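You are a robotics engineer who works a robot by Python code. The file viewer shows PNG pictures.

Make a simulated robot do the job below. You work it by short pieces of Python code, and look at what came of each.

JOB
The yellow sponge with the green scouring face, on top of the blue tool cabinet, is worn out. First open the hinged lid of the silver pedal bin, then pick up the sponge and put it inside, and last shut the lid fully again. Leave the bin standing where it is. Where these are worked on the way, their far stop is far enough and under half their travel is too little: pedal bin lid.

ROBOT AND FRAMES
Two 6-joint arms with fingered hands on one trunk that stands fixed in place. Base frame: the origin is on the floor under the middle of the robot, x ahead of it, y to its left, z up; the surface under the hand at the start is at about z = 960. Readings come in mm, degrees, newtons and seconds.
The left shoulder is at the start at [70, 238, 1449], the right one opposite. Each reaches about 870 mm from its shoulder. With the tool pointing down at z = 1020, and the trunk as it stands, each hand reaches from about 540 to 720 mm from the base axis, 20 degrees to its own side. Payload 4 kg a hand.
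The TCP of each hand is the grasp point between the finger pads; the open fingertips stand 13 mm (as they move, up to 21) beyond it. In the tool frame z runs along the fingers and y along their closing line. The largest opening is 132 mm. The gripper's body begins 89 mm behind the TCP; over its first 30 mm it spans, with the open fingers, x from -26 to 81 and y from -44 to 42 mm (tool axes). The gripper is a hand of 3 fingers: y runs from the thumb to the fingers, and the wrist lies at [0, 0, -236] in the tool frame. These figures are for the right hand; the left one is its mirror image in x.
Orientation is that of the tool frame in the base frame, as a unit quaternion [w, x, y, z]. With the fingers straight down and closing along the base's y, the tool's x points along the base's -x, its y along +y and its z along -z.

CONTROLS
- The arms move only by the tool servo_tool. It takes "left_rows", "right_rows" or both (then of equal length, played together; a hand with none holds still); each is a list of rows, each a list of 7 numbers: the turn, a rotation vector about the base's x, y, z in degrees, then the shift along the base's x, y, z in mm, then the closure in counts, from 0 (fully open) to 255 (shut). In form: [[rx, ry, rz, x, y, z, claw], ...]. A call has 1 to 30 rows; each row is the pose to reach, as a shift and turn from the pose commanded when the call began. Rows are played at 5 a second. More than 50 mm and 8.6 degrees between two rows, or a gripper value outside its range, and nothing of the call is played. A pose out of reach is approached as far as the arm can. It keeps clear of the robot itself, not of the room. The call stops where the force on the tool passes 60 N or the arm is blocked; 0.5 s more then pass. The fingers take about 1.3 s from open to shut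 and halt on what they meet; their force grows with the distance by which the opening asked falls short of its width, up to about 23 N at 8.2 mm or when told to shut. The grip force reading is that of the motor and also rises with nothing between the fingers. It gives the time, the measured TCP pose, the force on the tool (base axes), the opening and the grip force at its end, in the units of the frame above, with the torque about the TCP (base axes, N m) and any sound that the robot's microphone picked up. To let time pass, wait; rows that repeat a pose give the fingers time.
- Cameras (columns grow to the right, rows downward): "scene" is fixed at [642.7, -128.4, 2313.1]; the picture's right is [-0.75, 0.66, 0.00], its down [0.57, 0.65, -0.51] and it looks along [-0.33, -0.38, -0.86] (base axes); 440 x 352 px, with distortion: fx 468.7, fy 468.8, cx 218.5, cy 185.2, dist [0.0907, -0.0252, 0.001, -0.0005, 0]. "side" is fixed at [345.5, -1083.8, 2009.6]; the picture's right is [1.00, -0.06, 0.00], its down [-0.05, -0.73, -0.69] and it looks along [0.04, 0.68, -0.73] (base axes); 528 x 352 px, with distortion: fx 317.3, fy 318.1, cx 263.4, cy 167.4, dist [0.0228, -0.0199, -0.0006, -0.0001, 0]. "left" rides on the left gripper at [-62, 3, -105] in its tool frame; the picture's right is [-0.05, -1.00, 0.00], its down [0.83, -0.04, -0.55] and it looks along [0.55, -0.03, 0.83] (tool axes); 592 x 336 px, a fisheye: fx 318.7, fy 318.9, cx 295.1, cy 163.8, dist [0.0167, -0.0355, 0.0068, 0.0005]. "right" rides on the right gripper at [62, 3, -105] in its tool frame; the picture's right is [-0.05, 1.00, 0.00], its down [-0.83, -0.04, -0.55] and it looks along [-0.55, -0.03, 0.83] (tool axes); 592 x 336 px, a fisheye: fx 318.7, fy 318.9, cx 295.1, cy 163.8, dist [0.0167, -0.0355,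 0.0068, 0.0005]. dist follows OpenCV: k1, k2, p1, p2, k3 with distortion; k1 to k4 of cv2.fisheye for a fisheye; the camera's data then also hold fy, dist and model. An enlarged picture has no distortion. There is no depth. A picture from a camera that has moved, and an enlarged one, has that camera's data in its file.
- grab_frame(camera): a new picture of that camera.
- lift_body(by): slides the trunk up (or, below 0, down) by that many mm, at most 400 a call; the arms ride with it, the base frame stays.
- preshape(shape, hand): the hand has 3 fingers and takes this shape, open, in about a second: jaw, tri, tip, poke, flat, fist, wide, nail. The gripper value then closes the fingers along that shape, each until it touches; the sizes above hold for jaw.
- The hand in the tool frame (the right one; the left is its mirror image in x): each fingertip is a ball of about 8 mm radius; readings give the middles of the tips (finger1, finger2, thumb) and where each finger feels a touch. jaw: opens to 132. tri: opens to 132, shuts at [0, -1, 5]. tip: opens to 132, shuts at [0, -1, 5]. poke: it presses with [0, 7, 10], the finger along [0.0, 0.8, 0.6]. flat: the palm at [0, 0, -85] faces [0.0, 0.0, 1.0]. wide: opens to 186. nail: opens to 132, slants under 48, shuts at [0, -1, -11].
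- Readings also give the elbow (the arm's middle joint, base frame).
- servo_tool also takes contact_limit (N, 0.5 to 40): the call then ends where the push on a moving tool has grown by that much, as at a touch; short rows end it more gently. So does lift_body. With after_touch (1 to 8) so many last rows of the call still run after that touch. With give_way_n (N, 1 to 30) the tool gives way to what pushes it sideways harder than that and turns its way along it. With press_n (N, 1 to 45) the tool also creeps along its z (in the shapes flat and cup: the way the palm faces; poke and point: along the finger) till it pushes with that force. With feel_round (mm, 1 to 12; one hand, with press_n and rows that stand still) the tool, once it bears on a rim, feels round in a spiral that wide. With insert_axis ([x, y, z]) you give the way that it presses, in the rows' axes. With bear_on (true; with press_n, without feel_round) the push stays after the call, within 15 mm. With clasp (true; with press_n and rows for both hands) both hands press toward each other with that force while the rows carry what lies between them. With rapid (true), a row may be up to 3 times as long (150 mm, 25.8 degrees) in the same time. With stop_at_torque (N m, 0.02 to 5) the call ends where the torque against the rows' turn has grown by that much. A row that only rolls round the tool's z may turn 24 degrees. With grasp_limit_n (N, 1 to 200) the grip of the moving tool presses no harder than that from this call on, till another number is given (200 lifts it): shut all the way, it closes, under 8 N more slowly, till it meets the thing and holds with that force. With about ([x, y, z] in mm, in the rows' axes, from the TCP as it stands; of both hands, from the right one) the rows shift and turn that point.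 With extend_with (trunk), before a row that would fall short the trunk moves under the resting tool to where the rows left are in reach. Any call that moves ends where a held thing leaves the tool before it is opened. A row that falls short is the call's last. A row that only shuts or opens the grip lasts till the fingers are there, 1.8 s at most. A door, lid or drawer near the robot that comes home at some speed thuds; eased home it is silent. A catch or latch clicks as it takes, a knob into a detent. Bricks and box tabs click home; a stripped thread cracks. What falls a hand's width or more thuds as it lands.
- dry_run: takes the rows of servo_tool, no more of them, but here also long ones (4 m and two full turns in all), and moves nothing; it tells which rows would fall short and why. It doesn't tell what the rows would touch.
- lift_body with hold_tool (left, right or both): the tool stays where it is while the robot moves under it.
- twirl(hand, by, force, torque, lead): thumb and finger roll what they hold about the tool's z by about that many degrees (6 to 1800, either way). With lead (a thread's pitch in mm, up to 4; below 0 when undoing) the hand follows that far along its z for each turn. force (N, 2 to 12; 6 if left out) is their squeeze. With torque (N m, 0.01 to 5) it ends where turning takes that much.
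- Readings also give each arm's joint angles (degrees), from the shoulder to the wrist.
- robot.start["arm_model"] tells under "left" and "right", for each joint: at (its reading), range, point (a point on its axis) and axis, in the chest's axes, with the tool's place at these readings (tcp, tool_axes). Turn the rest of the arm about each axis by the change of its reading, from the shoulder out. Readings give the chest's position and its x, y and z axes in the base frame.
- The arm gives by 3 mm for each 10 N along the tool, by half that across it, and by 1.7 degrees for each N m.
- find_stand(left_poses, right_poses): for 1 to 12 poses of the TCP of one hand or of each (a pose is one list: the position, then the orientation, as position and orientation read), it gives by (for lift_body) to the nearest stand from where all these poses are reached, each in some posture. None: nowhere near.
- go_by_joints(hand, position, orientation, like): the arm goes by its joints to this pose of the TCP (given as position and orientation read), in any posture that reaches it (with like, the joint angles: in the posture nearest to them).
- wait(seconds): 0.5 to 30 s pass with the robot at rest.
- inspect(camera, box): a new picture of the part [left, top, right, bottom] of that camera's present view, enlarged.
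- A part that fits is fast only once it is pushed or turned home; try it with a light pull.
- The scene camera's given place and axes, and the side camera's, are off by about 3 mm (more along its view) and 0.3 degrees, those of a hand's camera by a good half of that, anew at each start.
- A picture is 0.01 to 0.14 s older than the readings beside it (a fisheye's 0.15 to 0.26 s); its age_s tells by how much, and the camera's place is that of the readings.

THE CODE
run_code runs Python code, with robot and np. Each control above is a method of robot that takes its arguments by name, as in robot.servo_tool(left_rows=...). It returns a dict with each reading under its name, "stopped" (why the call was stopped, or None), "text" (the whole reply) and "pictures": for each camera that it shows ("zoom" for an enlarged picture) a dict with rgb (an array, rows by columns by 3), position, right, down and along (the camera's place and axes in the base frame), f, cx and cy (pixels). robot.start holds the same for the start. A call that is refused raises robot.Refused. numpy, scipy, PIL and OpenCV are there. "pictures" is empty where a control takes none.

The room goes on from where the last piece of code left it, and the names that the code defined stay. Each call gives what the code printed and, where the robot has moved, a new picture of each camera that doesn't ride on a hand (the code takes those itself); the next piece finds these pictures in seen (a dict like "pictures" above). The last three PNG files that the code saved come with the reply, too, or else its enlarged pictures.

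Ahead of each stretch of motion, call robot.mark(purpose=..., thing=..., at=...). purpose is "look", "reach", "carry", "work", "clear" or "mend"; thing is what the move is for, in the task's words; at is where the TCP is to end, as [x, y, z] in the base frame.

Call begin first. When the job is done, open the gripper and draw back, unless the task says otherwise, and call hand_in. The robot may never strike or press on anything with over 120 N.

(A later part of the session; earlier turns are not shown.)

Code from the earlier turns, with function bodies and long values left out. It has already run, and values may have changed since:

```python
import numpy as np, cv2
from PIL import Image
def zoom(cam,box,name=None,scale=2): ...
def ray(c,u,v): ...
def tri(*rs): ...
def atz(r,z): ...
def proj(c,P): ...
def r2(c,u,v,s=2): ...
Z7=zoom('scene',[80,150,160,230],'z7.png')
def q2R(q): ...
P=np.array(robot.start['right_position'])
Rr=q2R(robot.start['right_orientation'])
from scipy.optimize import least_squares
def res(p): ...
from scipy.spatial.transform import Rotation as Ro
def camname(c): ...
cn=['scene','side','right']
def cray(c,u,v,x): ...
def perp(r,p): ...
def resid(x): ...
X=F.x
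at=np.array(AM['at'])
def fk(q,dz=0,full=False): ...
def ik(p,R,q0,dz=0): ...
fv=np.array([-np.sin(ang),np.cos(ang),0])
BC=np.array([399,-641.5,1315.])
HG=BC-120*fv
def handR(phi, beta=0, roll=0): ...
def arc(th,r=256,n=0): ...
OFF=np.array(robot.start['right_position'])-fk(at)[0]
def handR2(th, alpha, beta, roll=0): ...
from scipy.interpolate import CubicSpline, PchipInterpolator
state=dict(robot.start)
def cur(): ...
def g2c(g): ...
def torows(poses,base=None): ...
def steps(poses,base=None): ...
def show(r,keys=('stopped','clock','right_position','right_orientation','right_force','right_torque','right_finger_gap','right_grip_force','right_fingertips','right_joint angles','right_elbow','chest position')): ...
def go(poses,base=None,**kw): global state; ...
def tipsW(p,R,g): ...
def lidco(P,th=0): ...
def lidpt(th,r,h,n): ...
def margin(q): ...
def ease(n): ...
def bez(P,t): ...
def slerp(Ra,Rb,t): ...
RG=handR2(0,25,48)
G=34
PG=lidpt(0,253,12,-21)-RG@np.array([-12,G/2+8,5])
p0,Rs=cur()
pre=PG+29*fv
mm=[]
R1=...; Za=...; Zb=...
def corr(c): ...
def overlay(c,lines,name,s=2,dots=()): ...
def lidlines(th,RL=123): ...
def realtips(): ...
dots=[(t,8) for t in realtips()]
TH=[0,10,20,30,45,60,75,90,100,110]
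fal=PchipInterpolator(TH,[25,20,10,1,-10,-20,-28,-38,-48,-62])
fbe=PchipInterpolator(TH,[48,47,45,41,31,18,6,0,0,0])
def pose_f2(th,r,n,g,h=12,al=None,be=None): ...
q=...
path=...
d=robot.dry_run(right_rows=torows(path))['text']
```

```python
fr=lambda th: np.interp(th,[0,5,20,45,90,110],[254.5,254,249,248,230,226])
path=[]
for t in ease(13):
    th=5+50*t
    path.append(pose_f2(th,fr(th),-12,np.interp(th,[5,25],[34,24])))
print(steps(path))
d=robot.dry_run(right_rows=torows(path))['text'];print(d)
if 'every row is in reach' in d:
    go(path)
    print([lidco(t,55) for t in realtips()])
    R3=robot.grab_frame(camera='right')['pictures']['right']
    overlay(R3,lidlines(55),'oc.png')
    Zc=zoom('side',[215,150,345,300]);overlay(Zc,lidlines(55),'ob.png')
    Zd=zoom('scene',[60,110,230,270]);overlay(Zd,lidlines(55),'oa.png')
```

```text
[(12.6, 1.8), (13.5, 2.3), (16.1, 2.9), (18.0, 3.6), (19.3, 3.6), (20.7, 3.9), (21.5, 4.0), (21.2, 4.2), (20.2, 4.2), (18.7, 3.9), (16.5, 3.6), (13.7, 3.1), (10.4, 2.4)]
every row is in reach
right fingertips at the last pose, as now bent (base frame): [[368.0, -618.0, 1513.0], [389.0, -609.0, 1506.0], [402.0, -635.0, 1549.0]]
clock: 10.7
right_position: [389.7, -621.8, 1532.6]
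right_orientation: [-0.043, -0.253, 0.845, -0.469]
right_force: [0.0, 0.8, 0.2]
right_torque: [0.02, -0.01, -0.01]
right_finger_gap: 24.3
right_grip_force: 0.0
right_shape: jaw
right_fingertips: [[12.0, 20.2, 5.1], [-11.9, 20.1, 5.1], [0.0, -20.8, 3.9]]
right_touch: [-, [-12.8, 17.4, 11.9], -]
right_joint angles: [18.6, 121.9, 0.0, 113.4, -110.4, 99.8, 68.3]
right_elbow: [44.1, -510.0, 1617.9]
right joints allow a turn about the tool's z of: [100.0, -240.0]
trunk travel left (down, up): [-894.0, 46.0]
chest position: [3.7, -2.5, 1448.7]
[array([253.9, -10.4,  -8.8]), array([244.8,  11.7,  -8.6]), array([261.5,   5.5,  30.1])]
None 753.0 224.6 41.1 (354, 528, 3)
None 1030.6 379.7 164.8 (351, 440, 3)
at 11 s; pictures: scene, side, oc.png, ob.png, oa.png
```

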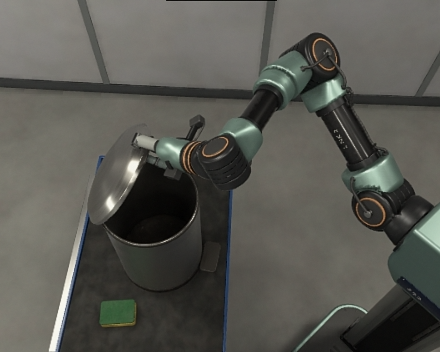

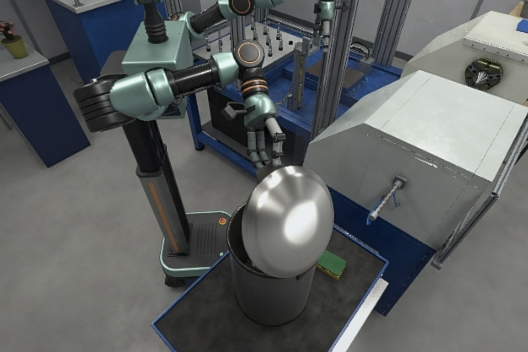

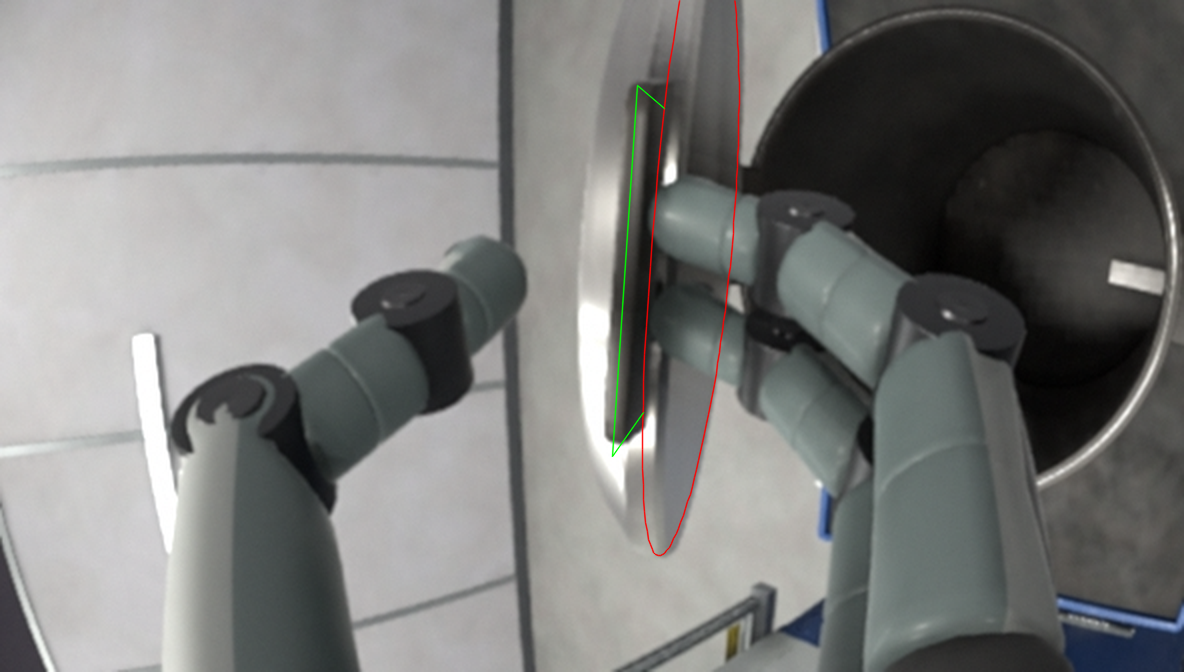

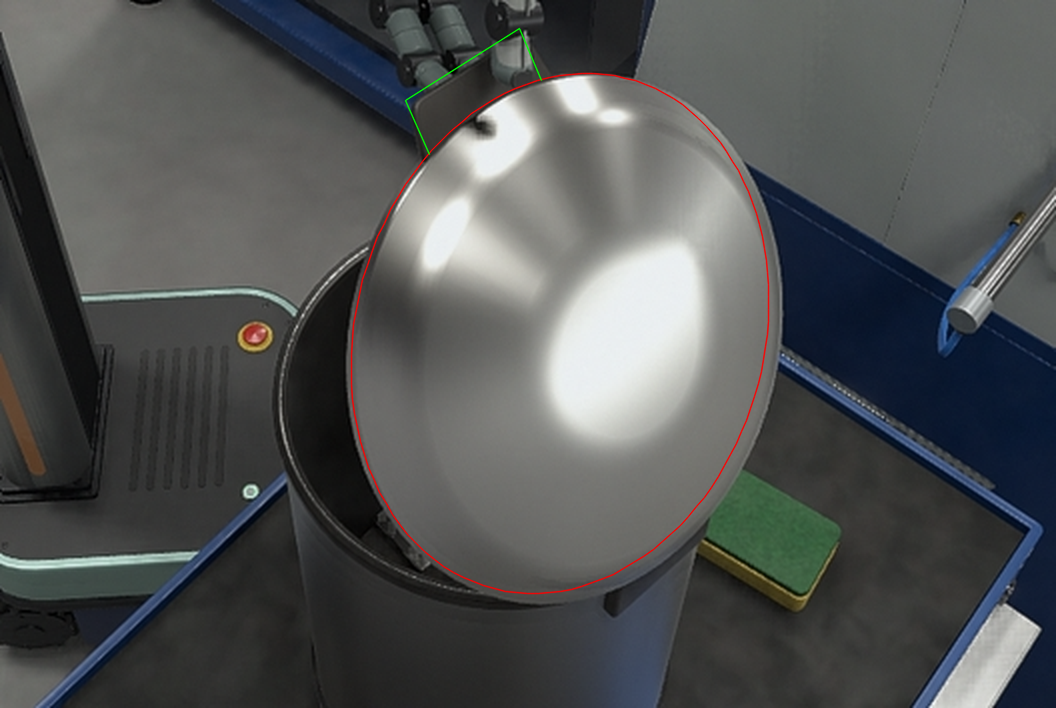

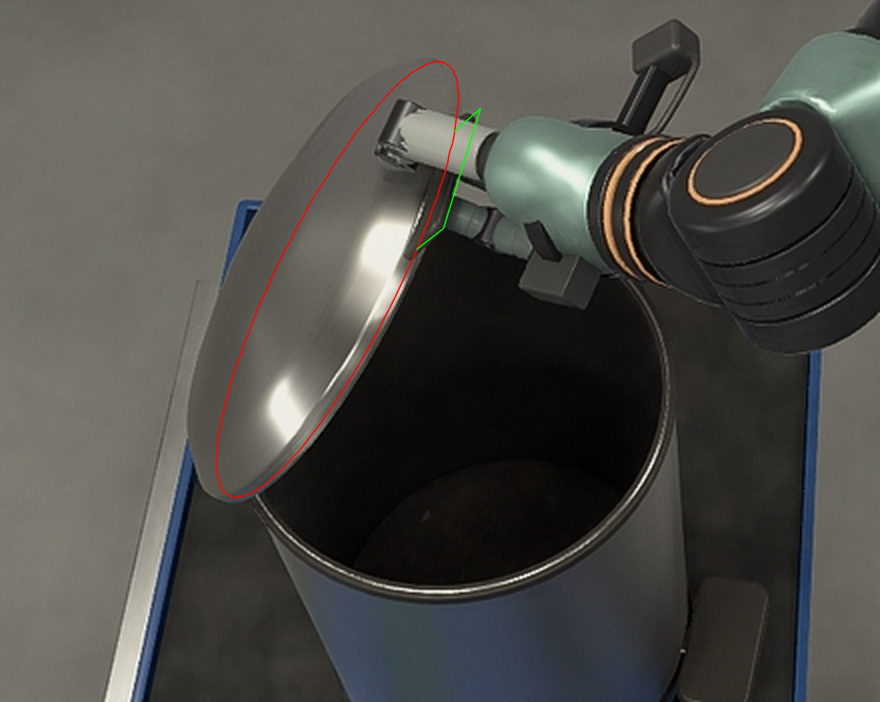

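```python
fr=lambda th: np.interp(th,[0,5,20,45,55,75,90,100,110],[254.5,254,249,248,244,234,228,224,220])
path=[pose_f2(th,fr(th),-11,24) for th in (57.5,61,65,68.5,71,72.5)]
path2=[pose_f2(th,fr(th),-11,24) for th in np.arange(74.5,87,2)]
print(steps(path+path2))
d=robot.dry_run(right_rows=torows(path+path2))['text'];print(d)
if 'every row is in reach' in d:
    go(path)
    go(path2,contact_limit=2)
    print([lidco(t,86.5) for t in realtips()])
    R4=robot.grab_frame(camera='right')['pictures']['right']
    overlay(R4,lidlines(86.5),'oc.png')
    Zc=zoom('side',[215,150,365,335]);overlay(Zc,lidlines(86.5),'ob.png')
    Zd=zoom('scene',[20,90,230,300]);overlay(Zd,lidlines(86.5),'oa.png')
```

```text
[(9.3, 2.8), (15.4, 3.4), (17.5, 4.1), (15.2, 3.5), (10.8, 2.4), (6.4, 1.3), (8.5, 1.5), (8.5, 1.4), (8.4, 1.4), (8.4, 1.3), (8.3, 1.2), (8.3, 1.1), (8.2, 0.9)]
every row is in reach
right fingertips at the last pose, as now bent (base frame): [[447.0, -723.0, 1543.0], [466.0, -708.0, 1543.0], [476.0, -740.0, 1569.0]]
clock: 12.5
right_position: [430.8, -678.1, 1555.3]
right_orientation: [0.059, -0.307, 0.872, -0.376]
right_force: [0.3, 0.1, 0.1]
right_torque: [0.0, 0.0, 0.01]
right_finger_gap: 24.3
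right_grip_force: 0.1
right_shape: jaw
right_fingertips: [[12.0, 20.2, 5.1], [-11.9, 20.1, 5.1], [0.0, -20.8, 3.9]]
right_joint angles: [16.9, 122.1, 0.0, 91.2, -96.8, 83.5, 48.8]
right_elbow: [48.9, -507.7, 1618.2]
right joints allow a turn about the tool's z of: [120.0, -220.0]
trunk travel left (down, up): [-894.0, 46.0]
chest position: [3.7, -1.9, 1447.8]
clock: 15.5
right_position: [463.2, -725.9, 1558.3]
right_orientation: [0.105, -0.303, 0.893, -0.316]
right_force: [0.5, -0.6, 0.0]
right_torque: [0.02, 0.0, 0.0]
right_finger_gap: 24.2
right_grip_force: 0.0
right_shape: jaw
right_fingertips: [[12.0, 20.2, 5.1], [-11.9, 20.1, 5.1], [0.0, -20.8, 3.9]]
right_joint angles: [2.2, 127.7, 0.0, 68.2, -77.2, 72.9, 35.2]
right_elbow: [91.1, -490.2, 1644.7]
right joints allow a turn about the tool's z of: [130.0, -200.0]
trunk travel left (down, up): [-894.0, 46.0]
chest position: [4.0, -1.9, 1447.8]
[array([227.9, -12.8, -12.7]), array([227.8,  11.1, -12.5]), array([252.6,  -0.9,  20.1])]
None 611.1 212.9 33.4 (354, 528, 3)
None 786.7 374.4 159.2 (351, 440, 3)
at 16 s; pictures: scene, side, oc.png, ob.png, oa.png
```

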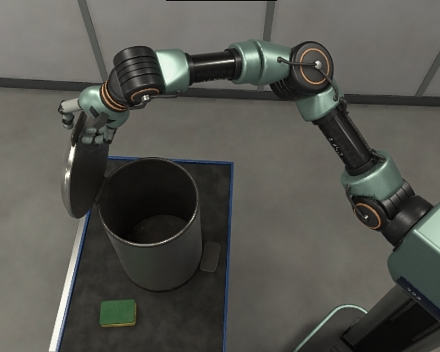

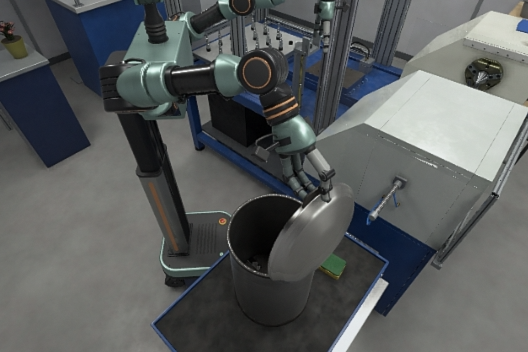

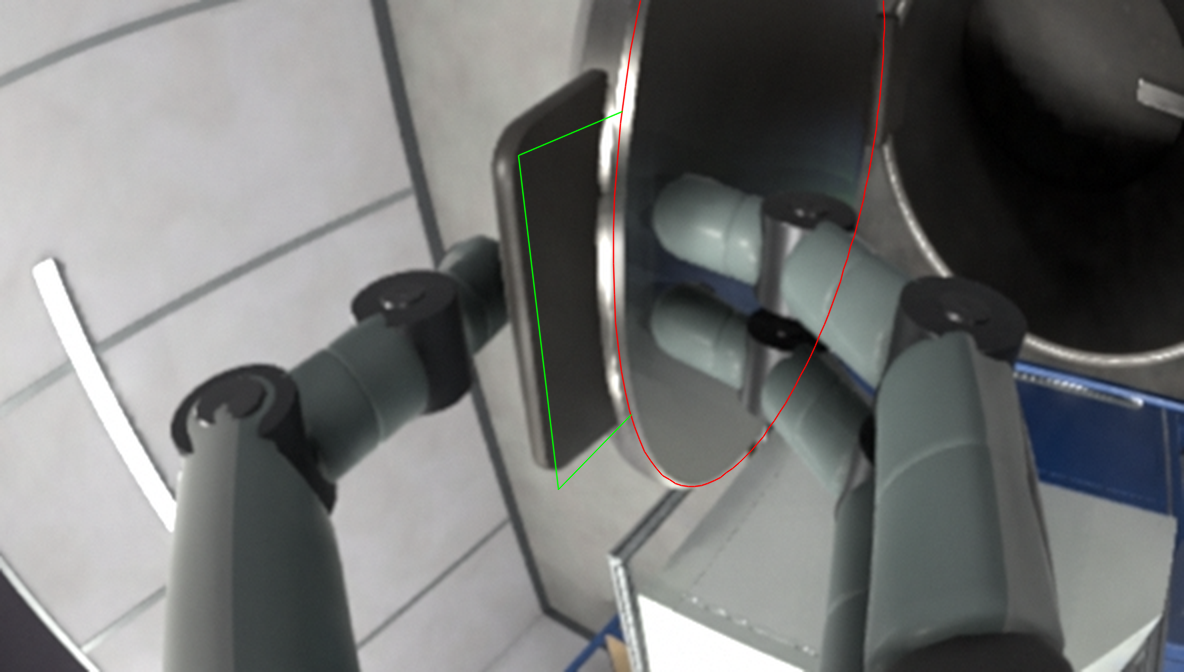

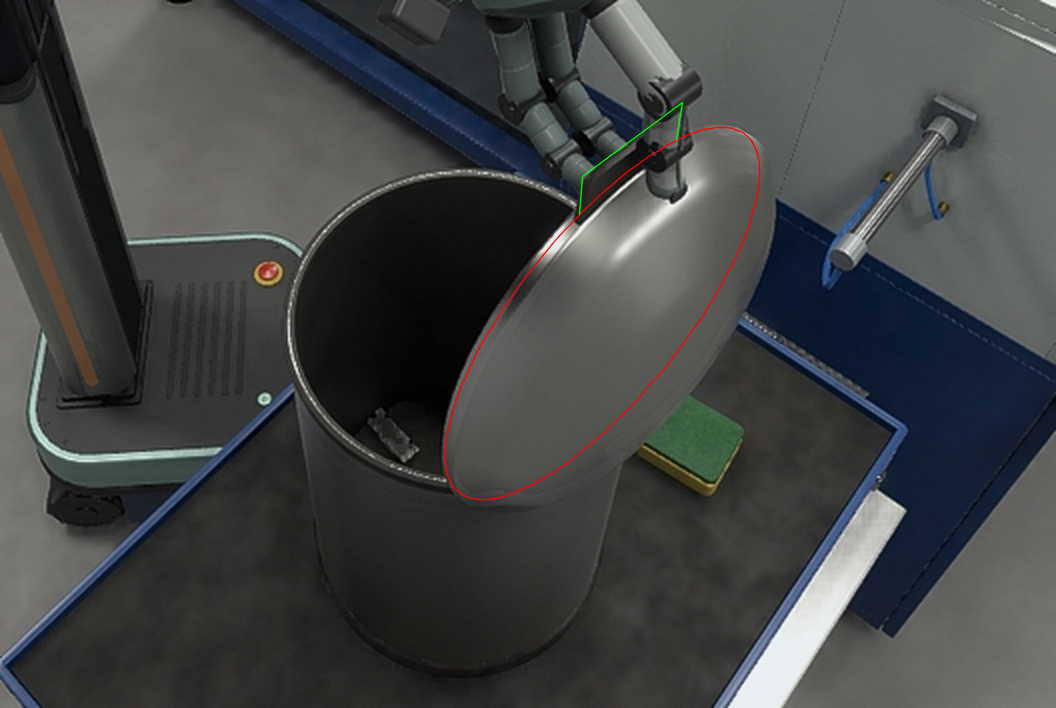

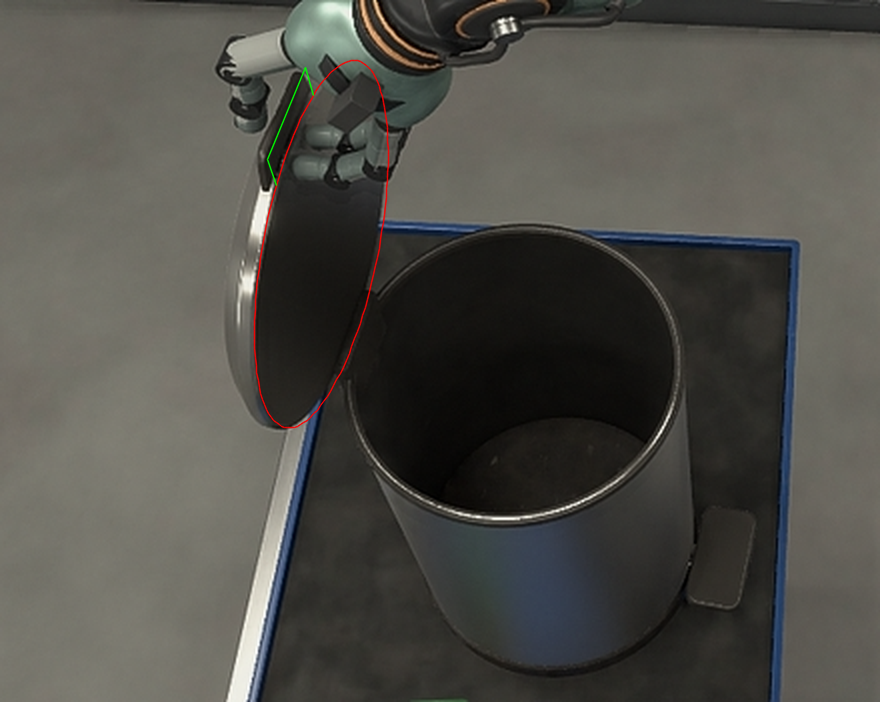

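```python
path=[pose_f2(th,fr(th),-11,24) for th in np.arange(88,95.1,1.4)]
go(path,contact_limit=1.5)
def handth():
    t=realtips();m=(t[0]+t[1])/2;d=m-HG
    return np.degrees(np.arctan2(d[2],d@fv)+np.arcsin(12/np.hypot(d[2],d@fv)))
th=handth();print(th,[lidco(t,th) for t in realtips()])
R5=robot.grab_frame(camera='right')['pictures']['right']
overlay(R5,lidlines(th),'oc.png')
Zc=zoom('side',[215,150,365,335]);overlay(Zc,lidlines(th)+lidlines(0)[:1],'ob.png')
Zd=zoom('scene',[20,90,230,300]);overlay(Zd,lidlines(th)+lidlines(0)[:1],'oa.png')
```

```text
clock: 17.6
right_position: [488.2, -755.2, 1557.5]
right_orientation: [0.102, -0.309, 0.895, -0.305]
right_force: [0.1, 0.7, 0.4]
right_torque: [-0.03, -0.01, 0.01]
right_finger_gap: 24.2
right_grip_force: 0.1
right_shape: jaw
right_fingertips: [[12.0, 20.2, 5.1], [-11.9, 20.1, 5.1], [0.0, -20.8, 3.9]]
right_joint angles: [-10.7, 131.5, 0.0, 53.0, -65.3, 69.7, 25.2]
right_elbow: [139.0, -479.1, 1652.1]
right joints allow a turn about the tool's z of: [140.0, -190.0]
trunk travel left (down, up): [-894.0, 46.0]
chest position: [5.5, -1.6, 1449.4]
95.98204069156658 [array([226.2, -11.1, -12. ]), array([226.1,  12.8, -12. ]), array([255.2,   1.2,  16.9])]
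None 611.1 212.9 33.4 (354, 528, 3)
None 786.7 374.4 159.2 (351, 440, 3)
at 18 s; pictures: scene, side, oc.png, ob.png, oa.png
```

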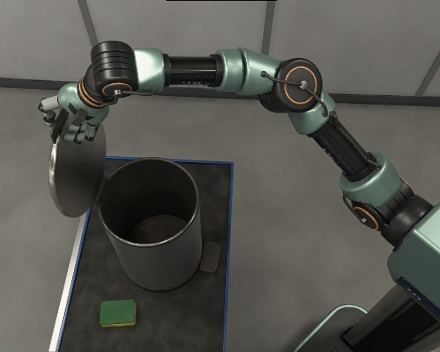

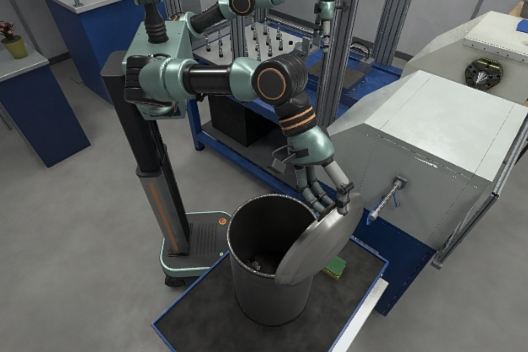

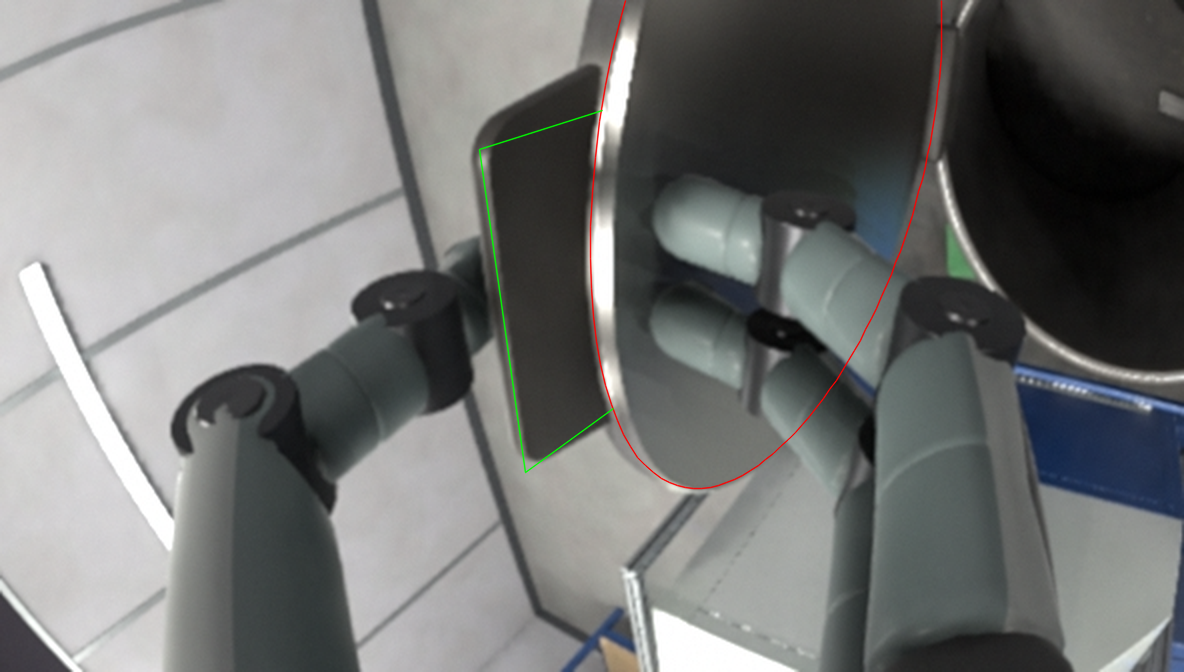

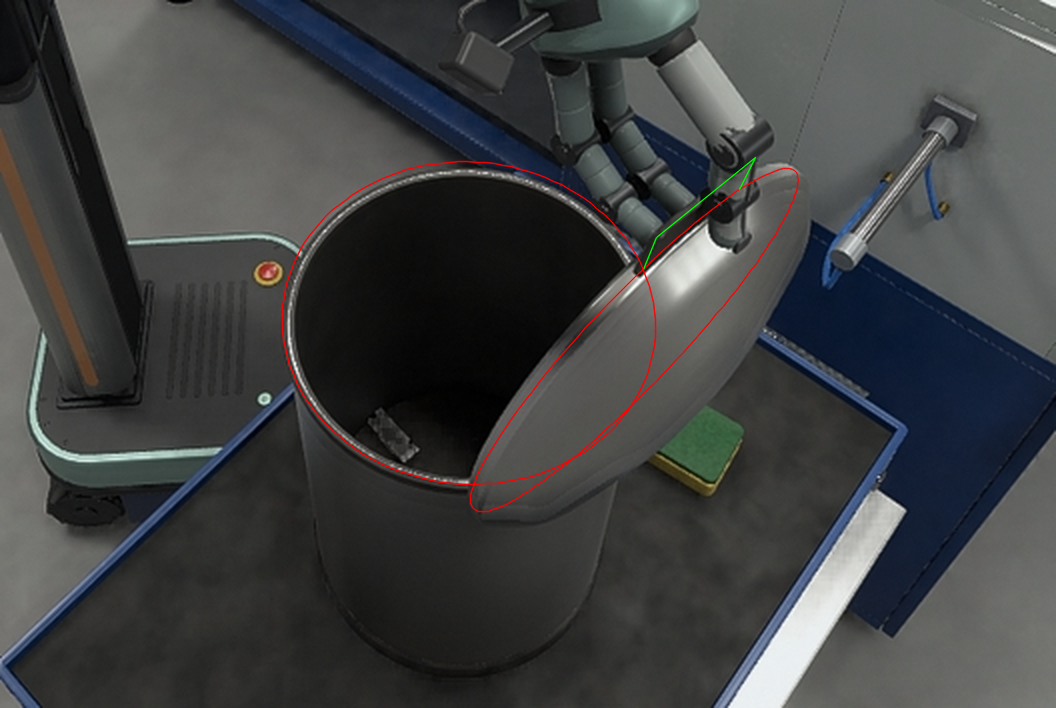

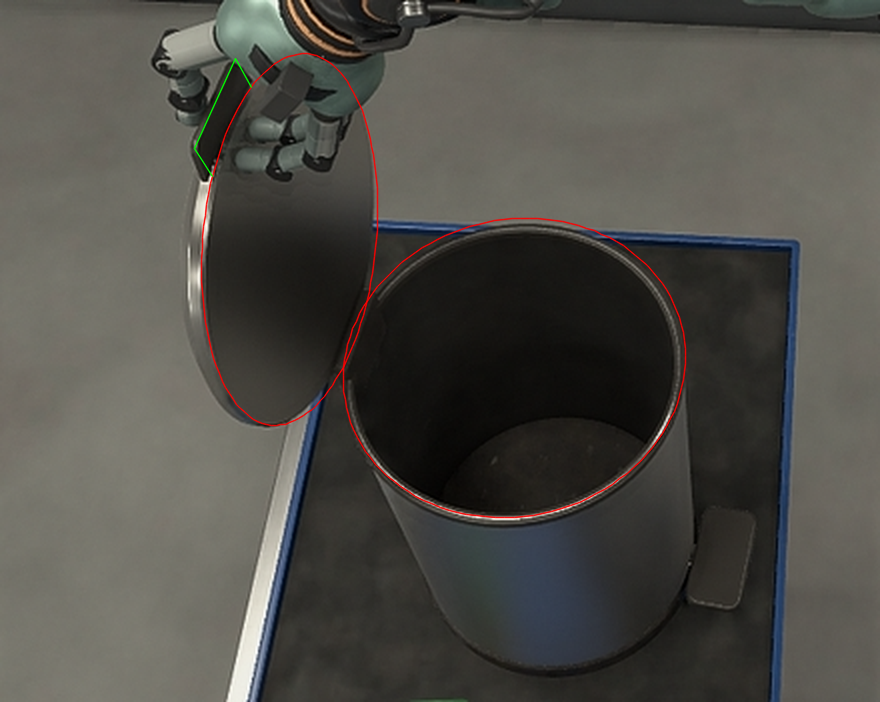

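```python
Zc0,Zd0=Zc,Zd
path=[pose_f2(th,np.interp(th,[96,104],[226,223]),-12,24) for th in np.arange(97.3,104.1,1.3)]
print(robot.dry_run(right_rows=torows(path))['text'])
go(path,contact_limit=1.5)
th=handth();print(th,[lidco(t,th) for t in realtips()])
R5=robot.grab_frame(camera='right')['pictures']['right']
overlay(R5,lidlines(th),'oc.png')
Zc=zoom('side',[215,150,365,335]);overlay(Zc,lidlines(th)+lidlines(0)[:1],'ob.png')
Zd=zoom('scene',[20,90,230,300]);overlay(Zd,lidlines(th)+lidlines(0)[:1],'oa.png')
def shift(a,b,box):
    l,t,r_,bt=box
    A=cv2.cvtColor(a['rgb'],cv2.COLOR_RGB2GRAY)[t:bt,l:r_].astype(np.float32);B=cv2.cvtColor(b['rgb'],cv2.COLOR_RGB2GRAY)[t:bt,l:r_].astype(np.float32)
    M=np.eye(2,3,dtype=np.float32)
    cc,M=cv2.findTransformECC(A,B,M,cv2.MOTION_TRANSLATION,(3,100,1e-5),None,3);return M[:,2].round(2),round(cc,3)
print('rim shift px',shift(Zd0,Zd,(215,215,345,270)),shift(Zc0,Zc,(140,130,180,230)))
```

```text
every row is in reach
right fingertips at the last pose, as now bent (base frame): [[488.0, -776.0, 1536.0], [507.0, -761.0, 1536.0], [516.0, -794.0, 1562.0]]
clock: 18.5
right_position: [487.2, -756.6, 1557.0]
right_orientation: [0.103, -0.306, 0.897, -0.303]
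right_force: [-1.0, 0.6, 0.4]
right_torque: [0.0, 0.01, 0.01]
right_finger_gap: 23.7
right_grip_force: 0.0
right_shape: jaw
right_fingertips: [[12.0, 20.2, 5.1], [-11.9, 20.1, 5.1], [0.0, -20.8, 3.9]]
right_touch: [[12.0, 15.2, 10.4], [-10.4, 15.0, 9.8], -]
right_joint angles: [-11.3, 131.6, 0.0, 52.1, -64.5, 69.9, 25.0]
right_elbow: [139.0, -476.4, 1648.2]
right joints allow a turn about the tool's z of: [140.0, -190.0]
trunk travel left (down, up): [-894.0, 46.0]
chest position: [5.2, -1.5, 1449.4]
stopped in row 2 (right hand): the force on the tool changed by as much as was asked; the commanded pose now lies on the row's line, as far along as the tool got
96.10448531417146 [array([225.7, -12.6, -12. ]), array([225.8,  11.3, -12. ]), array([254.8,  -0.6,  16.9])]
None 611.1 212.9 33.4 (354, 528, 3)
None 786.7 374.4 159.2 (351, 440, 3)
rim shift px (array([ 0.01, -0.  ], dtype=float32), 1.0) (array([ 0., -0.], dtype=float32), 1.0)
at 18 s; pictures: scene, side, oc.png, ob.png, oa.png
```

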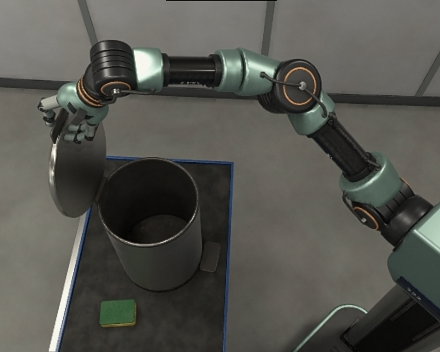

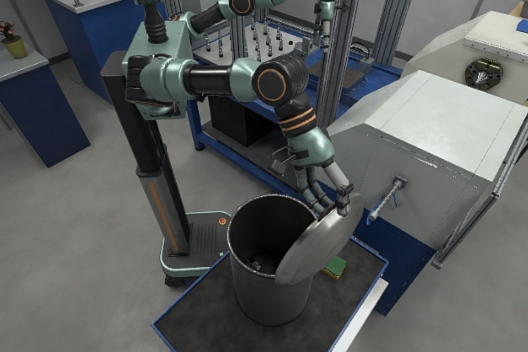

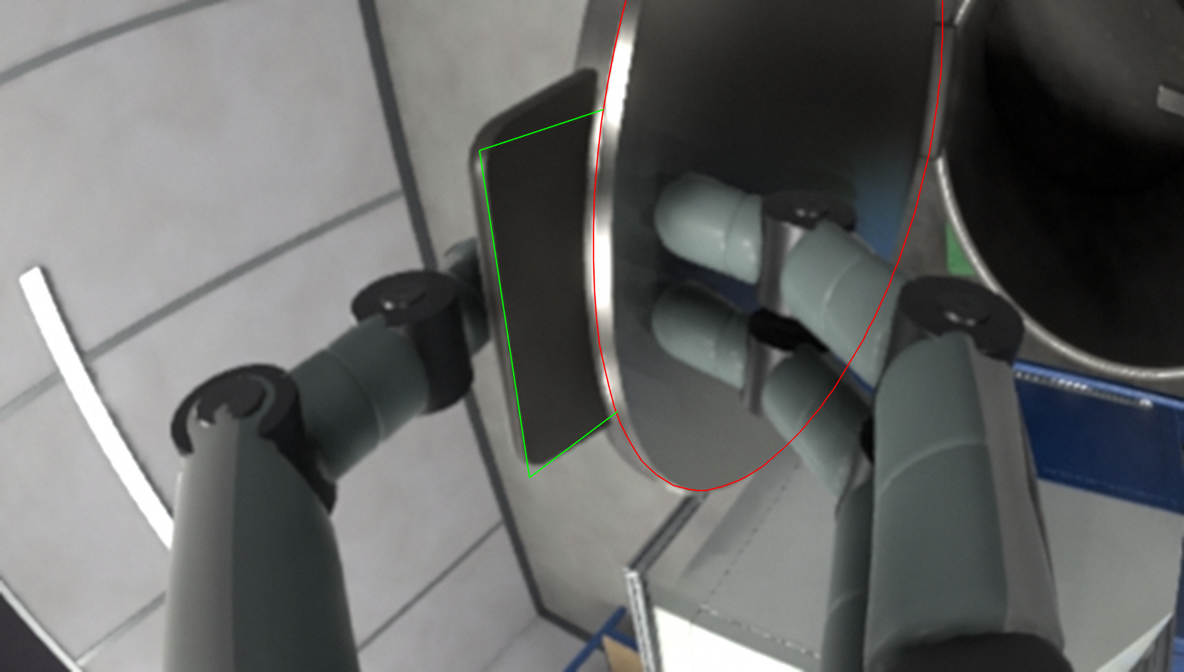

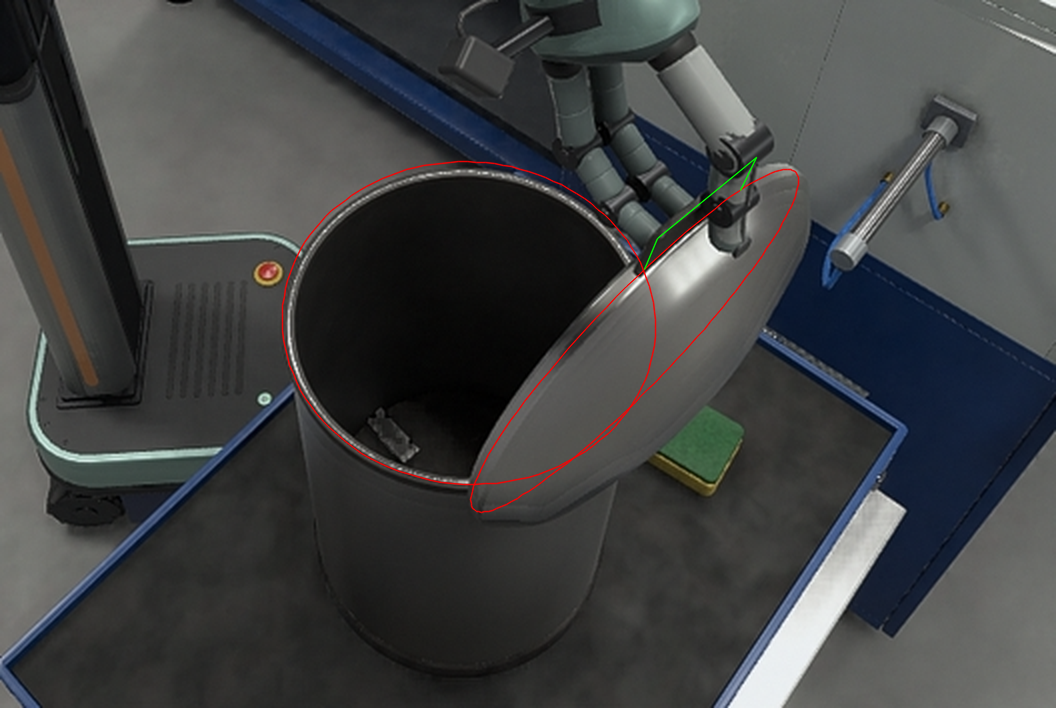

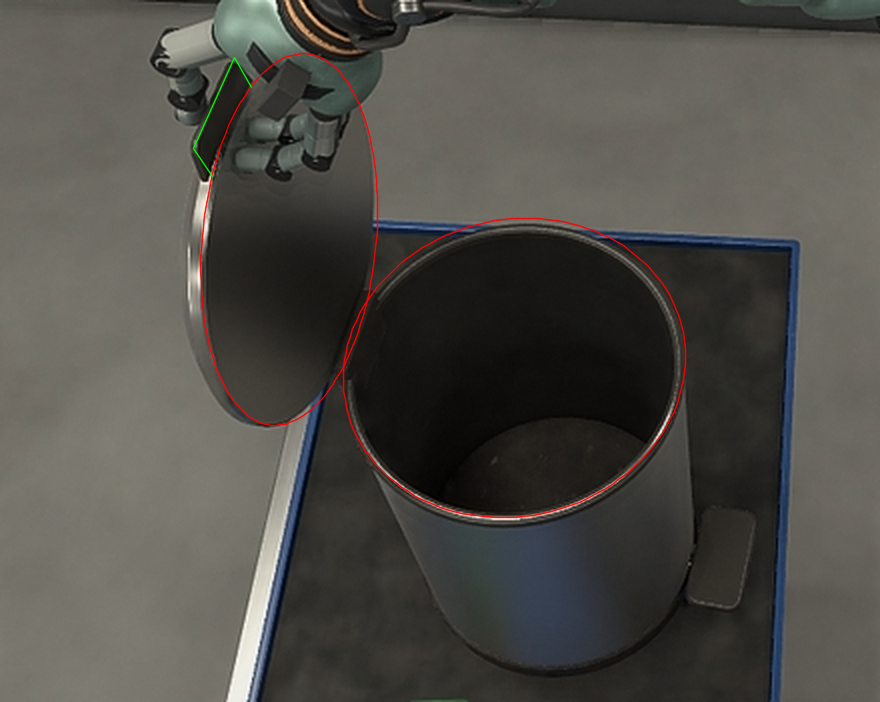

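```python
THO=th; P_open,R_open=cur(); Q_open=np.array(state['right_joint angles'])
def toolray(c,u,v,p,R):
    o,d=r2(corr(c),u,v); return R.T@(o-p),R.T@d
A=dict(Zd);A.update(f=1030.6,cx=379.7,cy=164.8)
pA,RA=np.array([389.7,-621.8,1532.6]),q2R([-0.043,-0.253,0.845,-0.469])
pn,Rn=cur()
pE,RE=np.array([293.2,-509.1,1320.3]),q2R([-0.049,0.074,0.841,-0.533])
print('stalk box',tri(toolray(A,665,50,pA,RA),toolray(Zc,480,62,pn,Rn)))
print('side box',tri(toolray(A,557,280,pA,RA),toolray(Zd,287,92,pn,Rn),toolray(Z7,553,112,P,Rr),toolray(Zb,608,625,pE,RE)))
Ze=zoom('side',[235,45,365,215],'ze.png',3)
Zf=zoom('scene',[20,25,200,160],'zf.png',3)
# inner rim and floor of the bin
pts=[atz(r2(corr(Zd),u,v),1311) for u,v in [(520,231),(600,245),(660,295),(676,360),(655,440),(590,497),(500,513),(420,492),(365,435)]]
pts=np.array(pts);g_=least_squares(lambda p:np.hypot(pts[:,0]-p[0],pts[:,1]-p[1])-p[2],[400,-620,110]);print('inner rim',g_.x,g_.fun.round(1))
for z in (965,980,1000):
    print(z,[round(float(np.linalg.norm((atz(r2(corr(Zd),u,v),z)-BC)[:2])),1) for u,v in [(570,418),(500,432),(455,472),(630,435)]])
print('scrap',atz(r2(corr(Zc),392,435),975))
```

```text
stalk box (array([  69.8,   -0.4, -121.1]), [0.3, 0.3])
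side box (array([ -37.8,   -0.8, -120.2]), [0.7, 1.5, 0.8, 1.0])
ze.png 664.4 187.5 254.6 (354, 528, 3)
zf.png 1164.3 485.3 403.3 (351, 440, 3)
inner rim [ 399.52427381 -638.43028178  116.94279058] [-0.5  0.5  0.9 -2.1  0.7  1.6 -1.4 -0.4  0.7]
965 [128.2, 130.9, 126.4, 124.7]
980 [120.8, 123.2, 120.2, 118.9]
1000 [110.8, 113.0, 112.0, 111.4]
scrap [ 344.7 -558.4  975. ]
at 18 s; pictures: ze.png, zf.png
```

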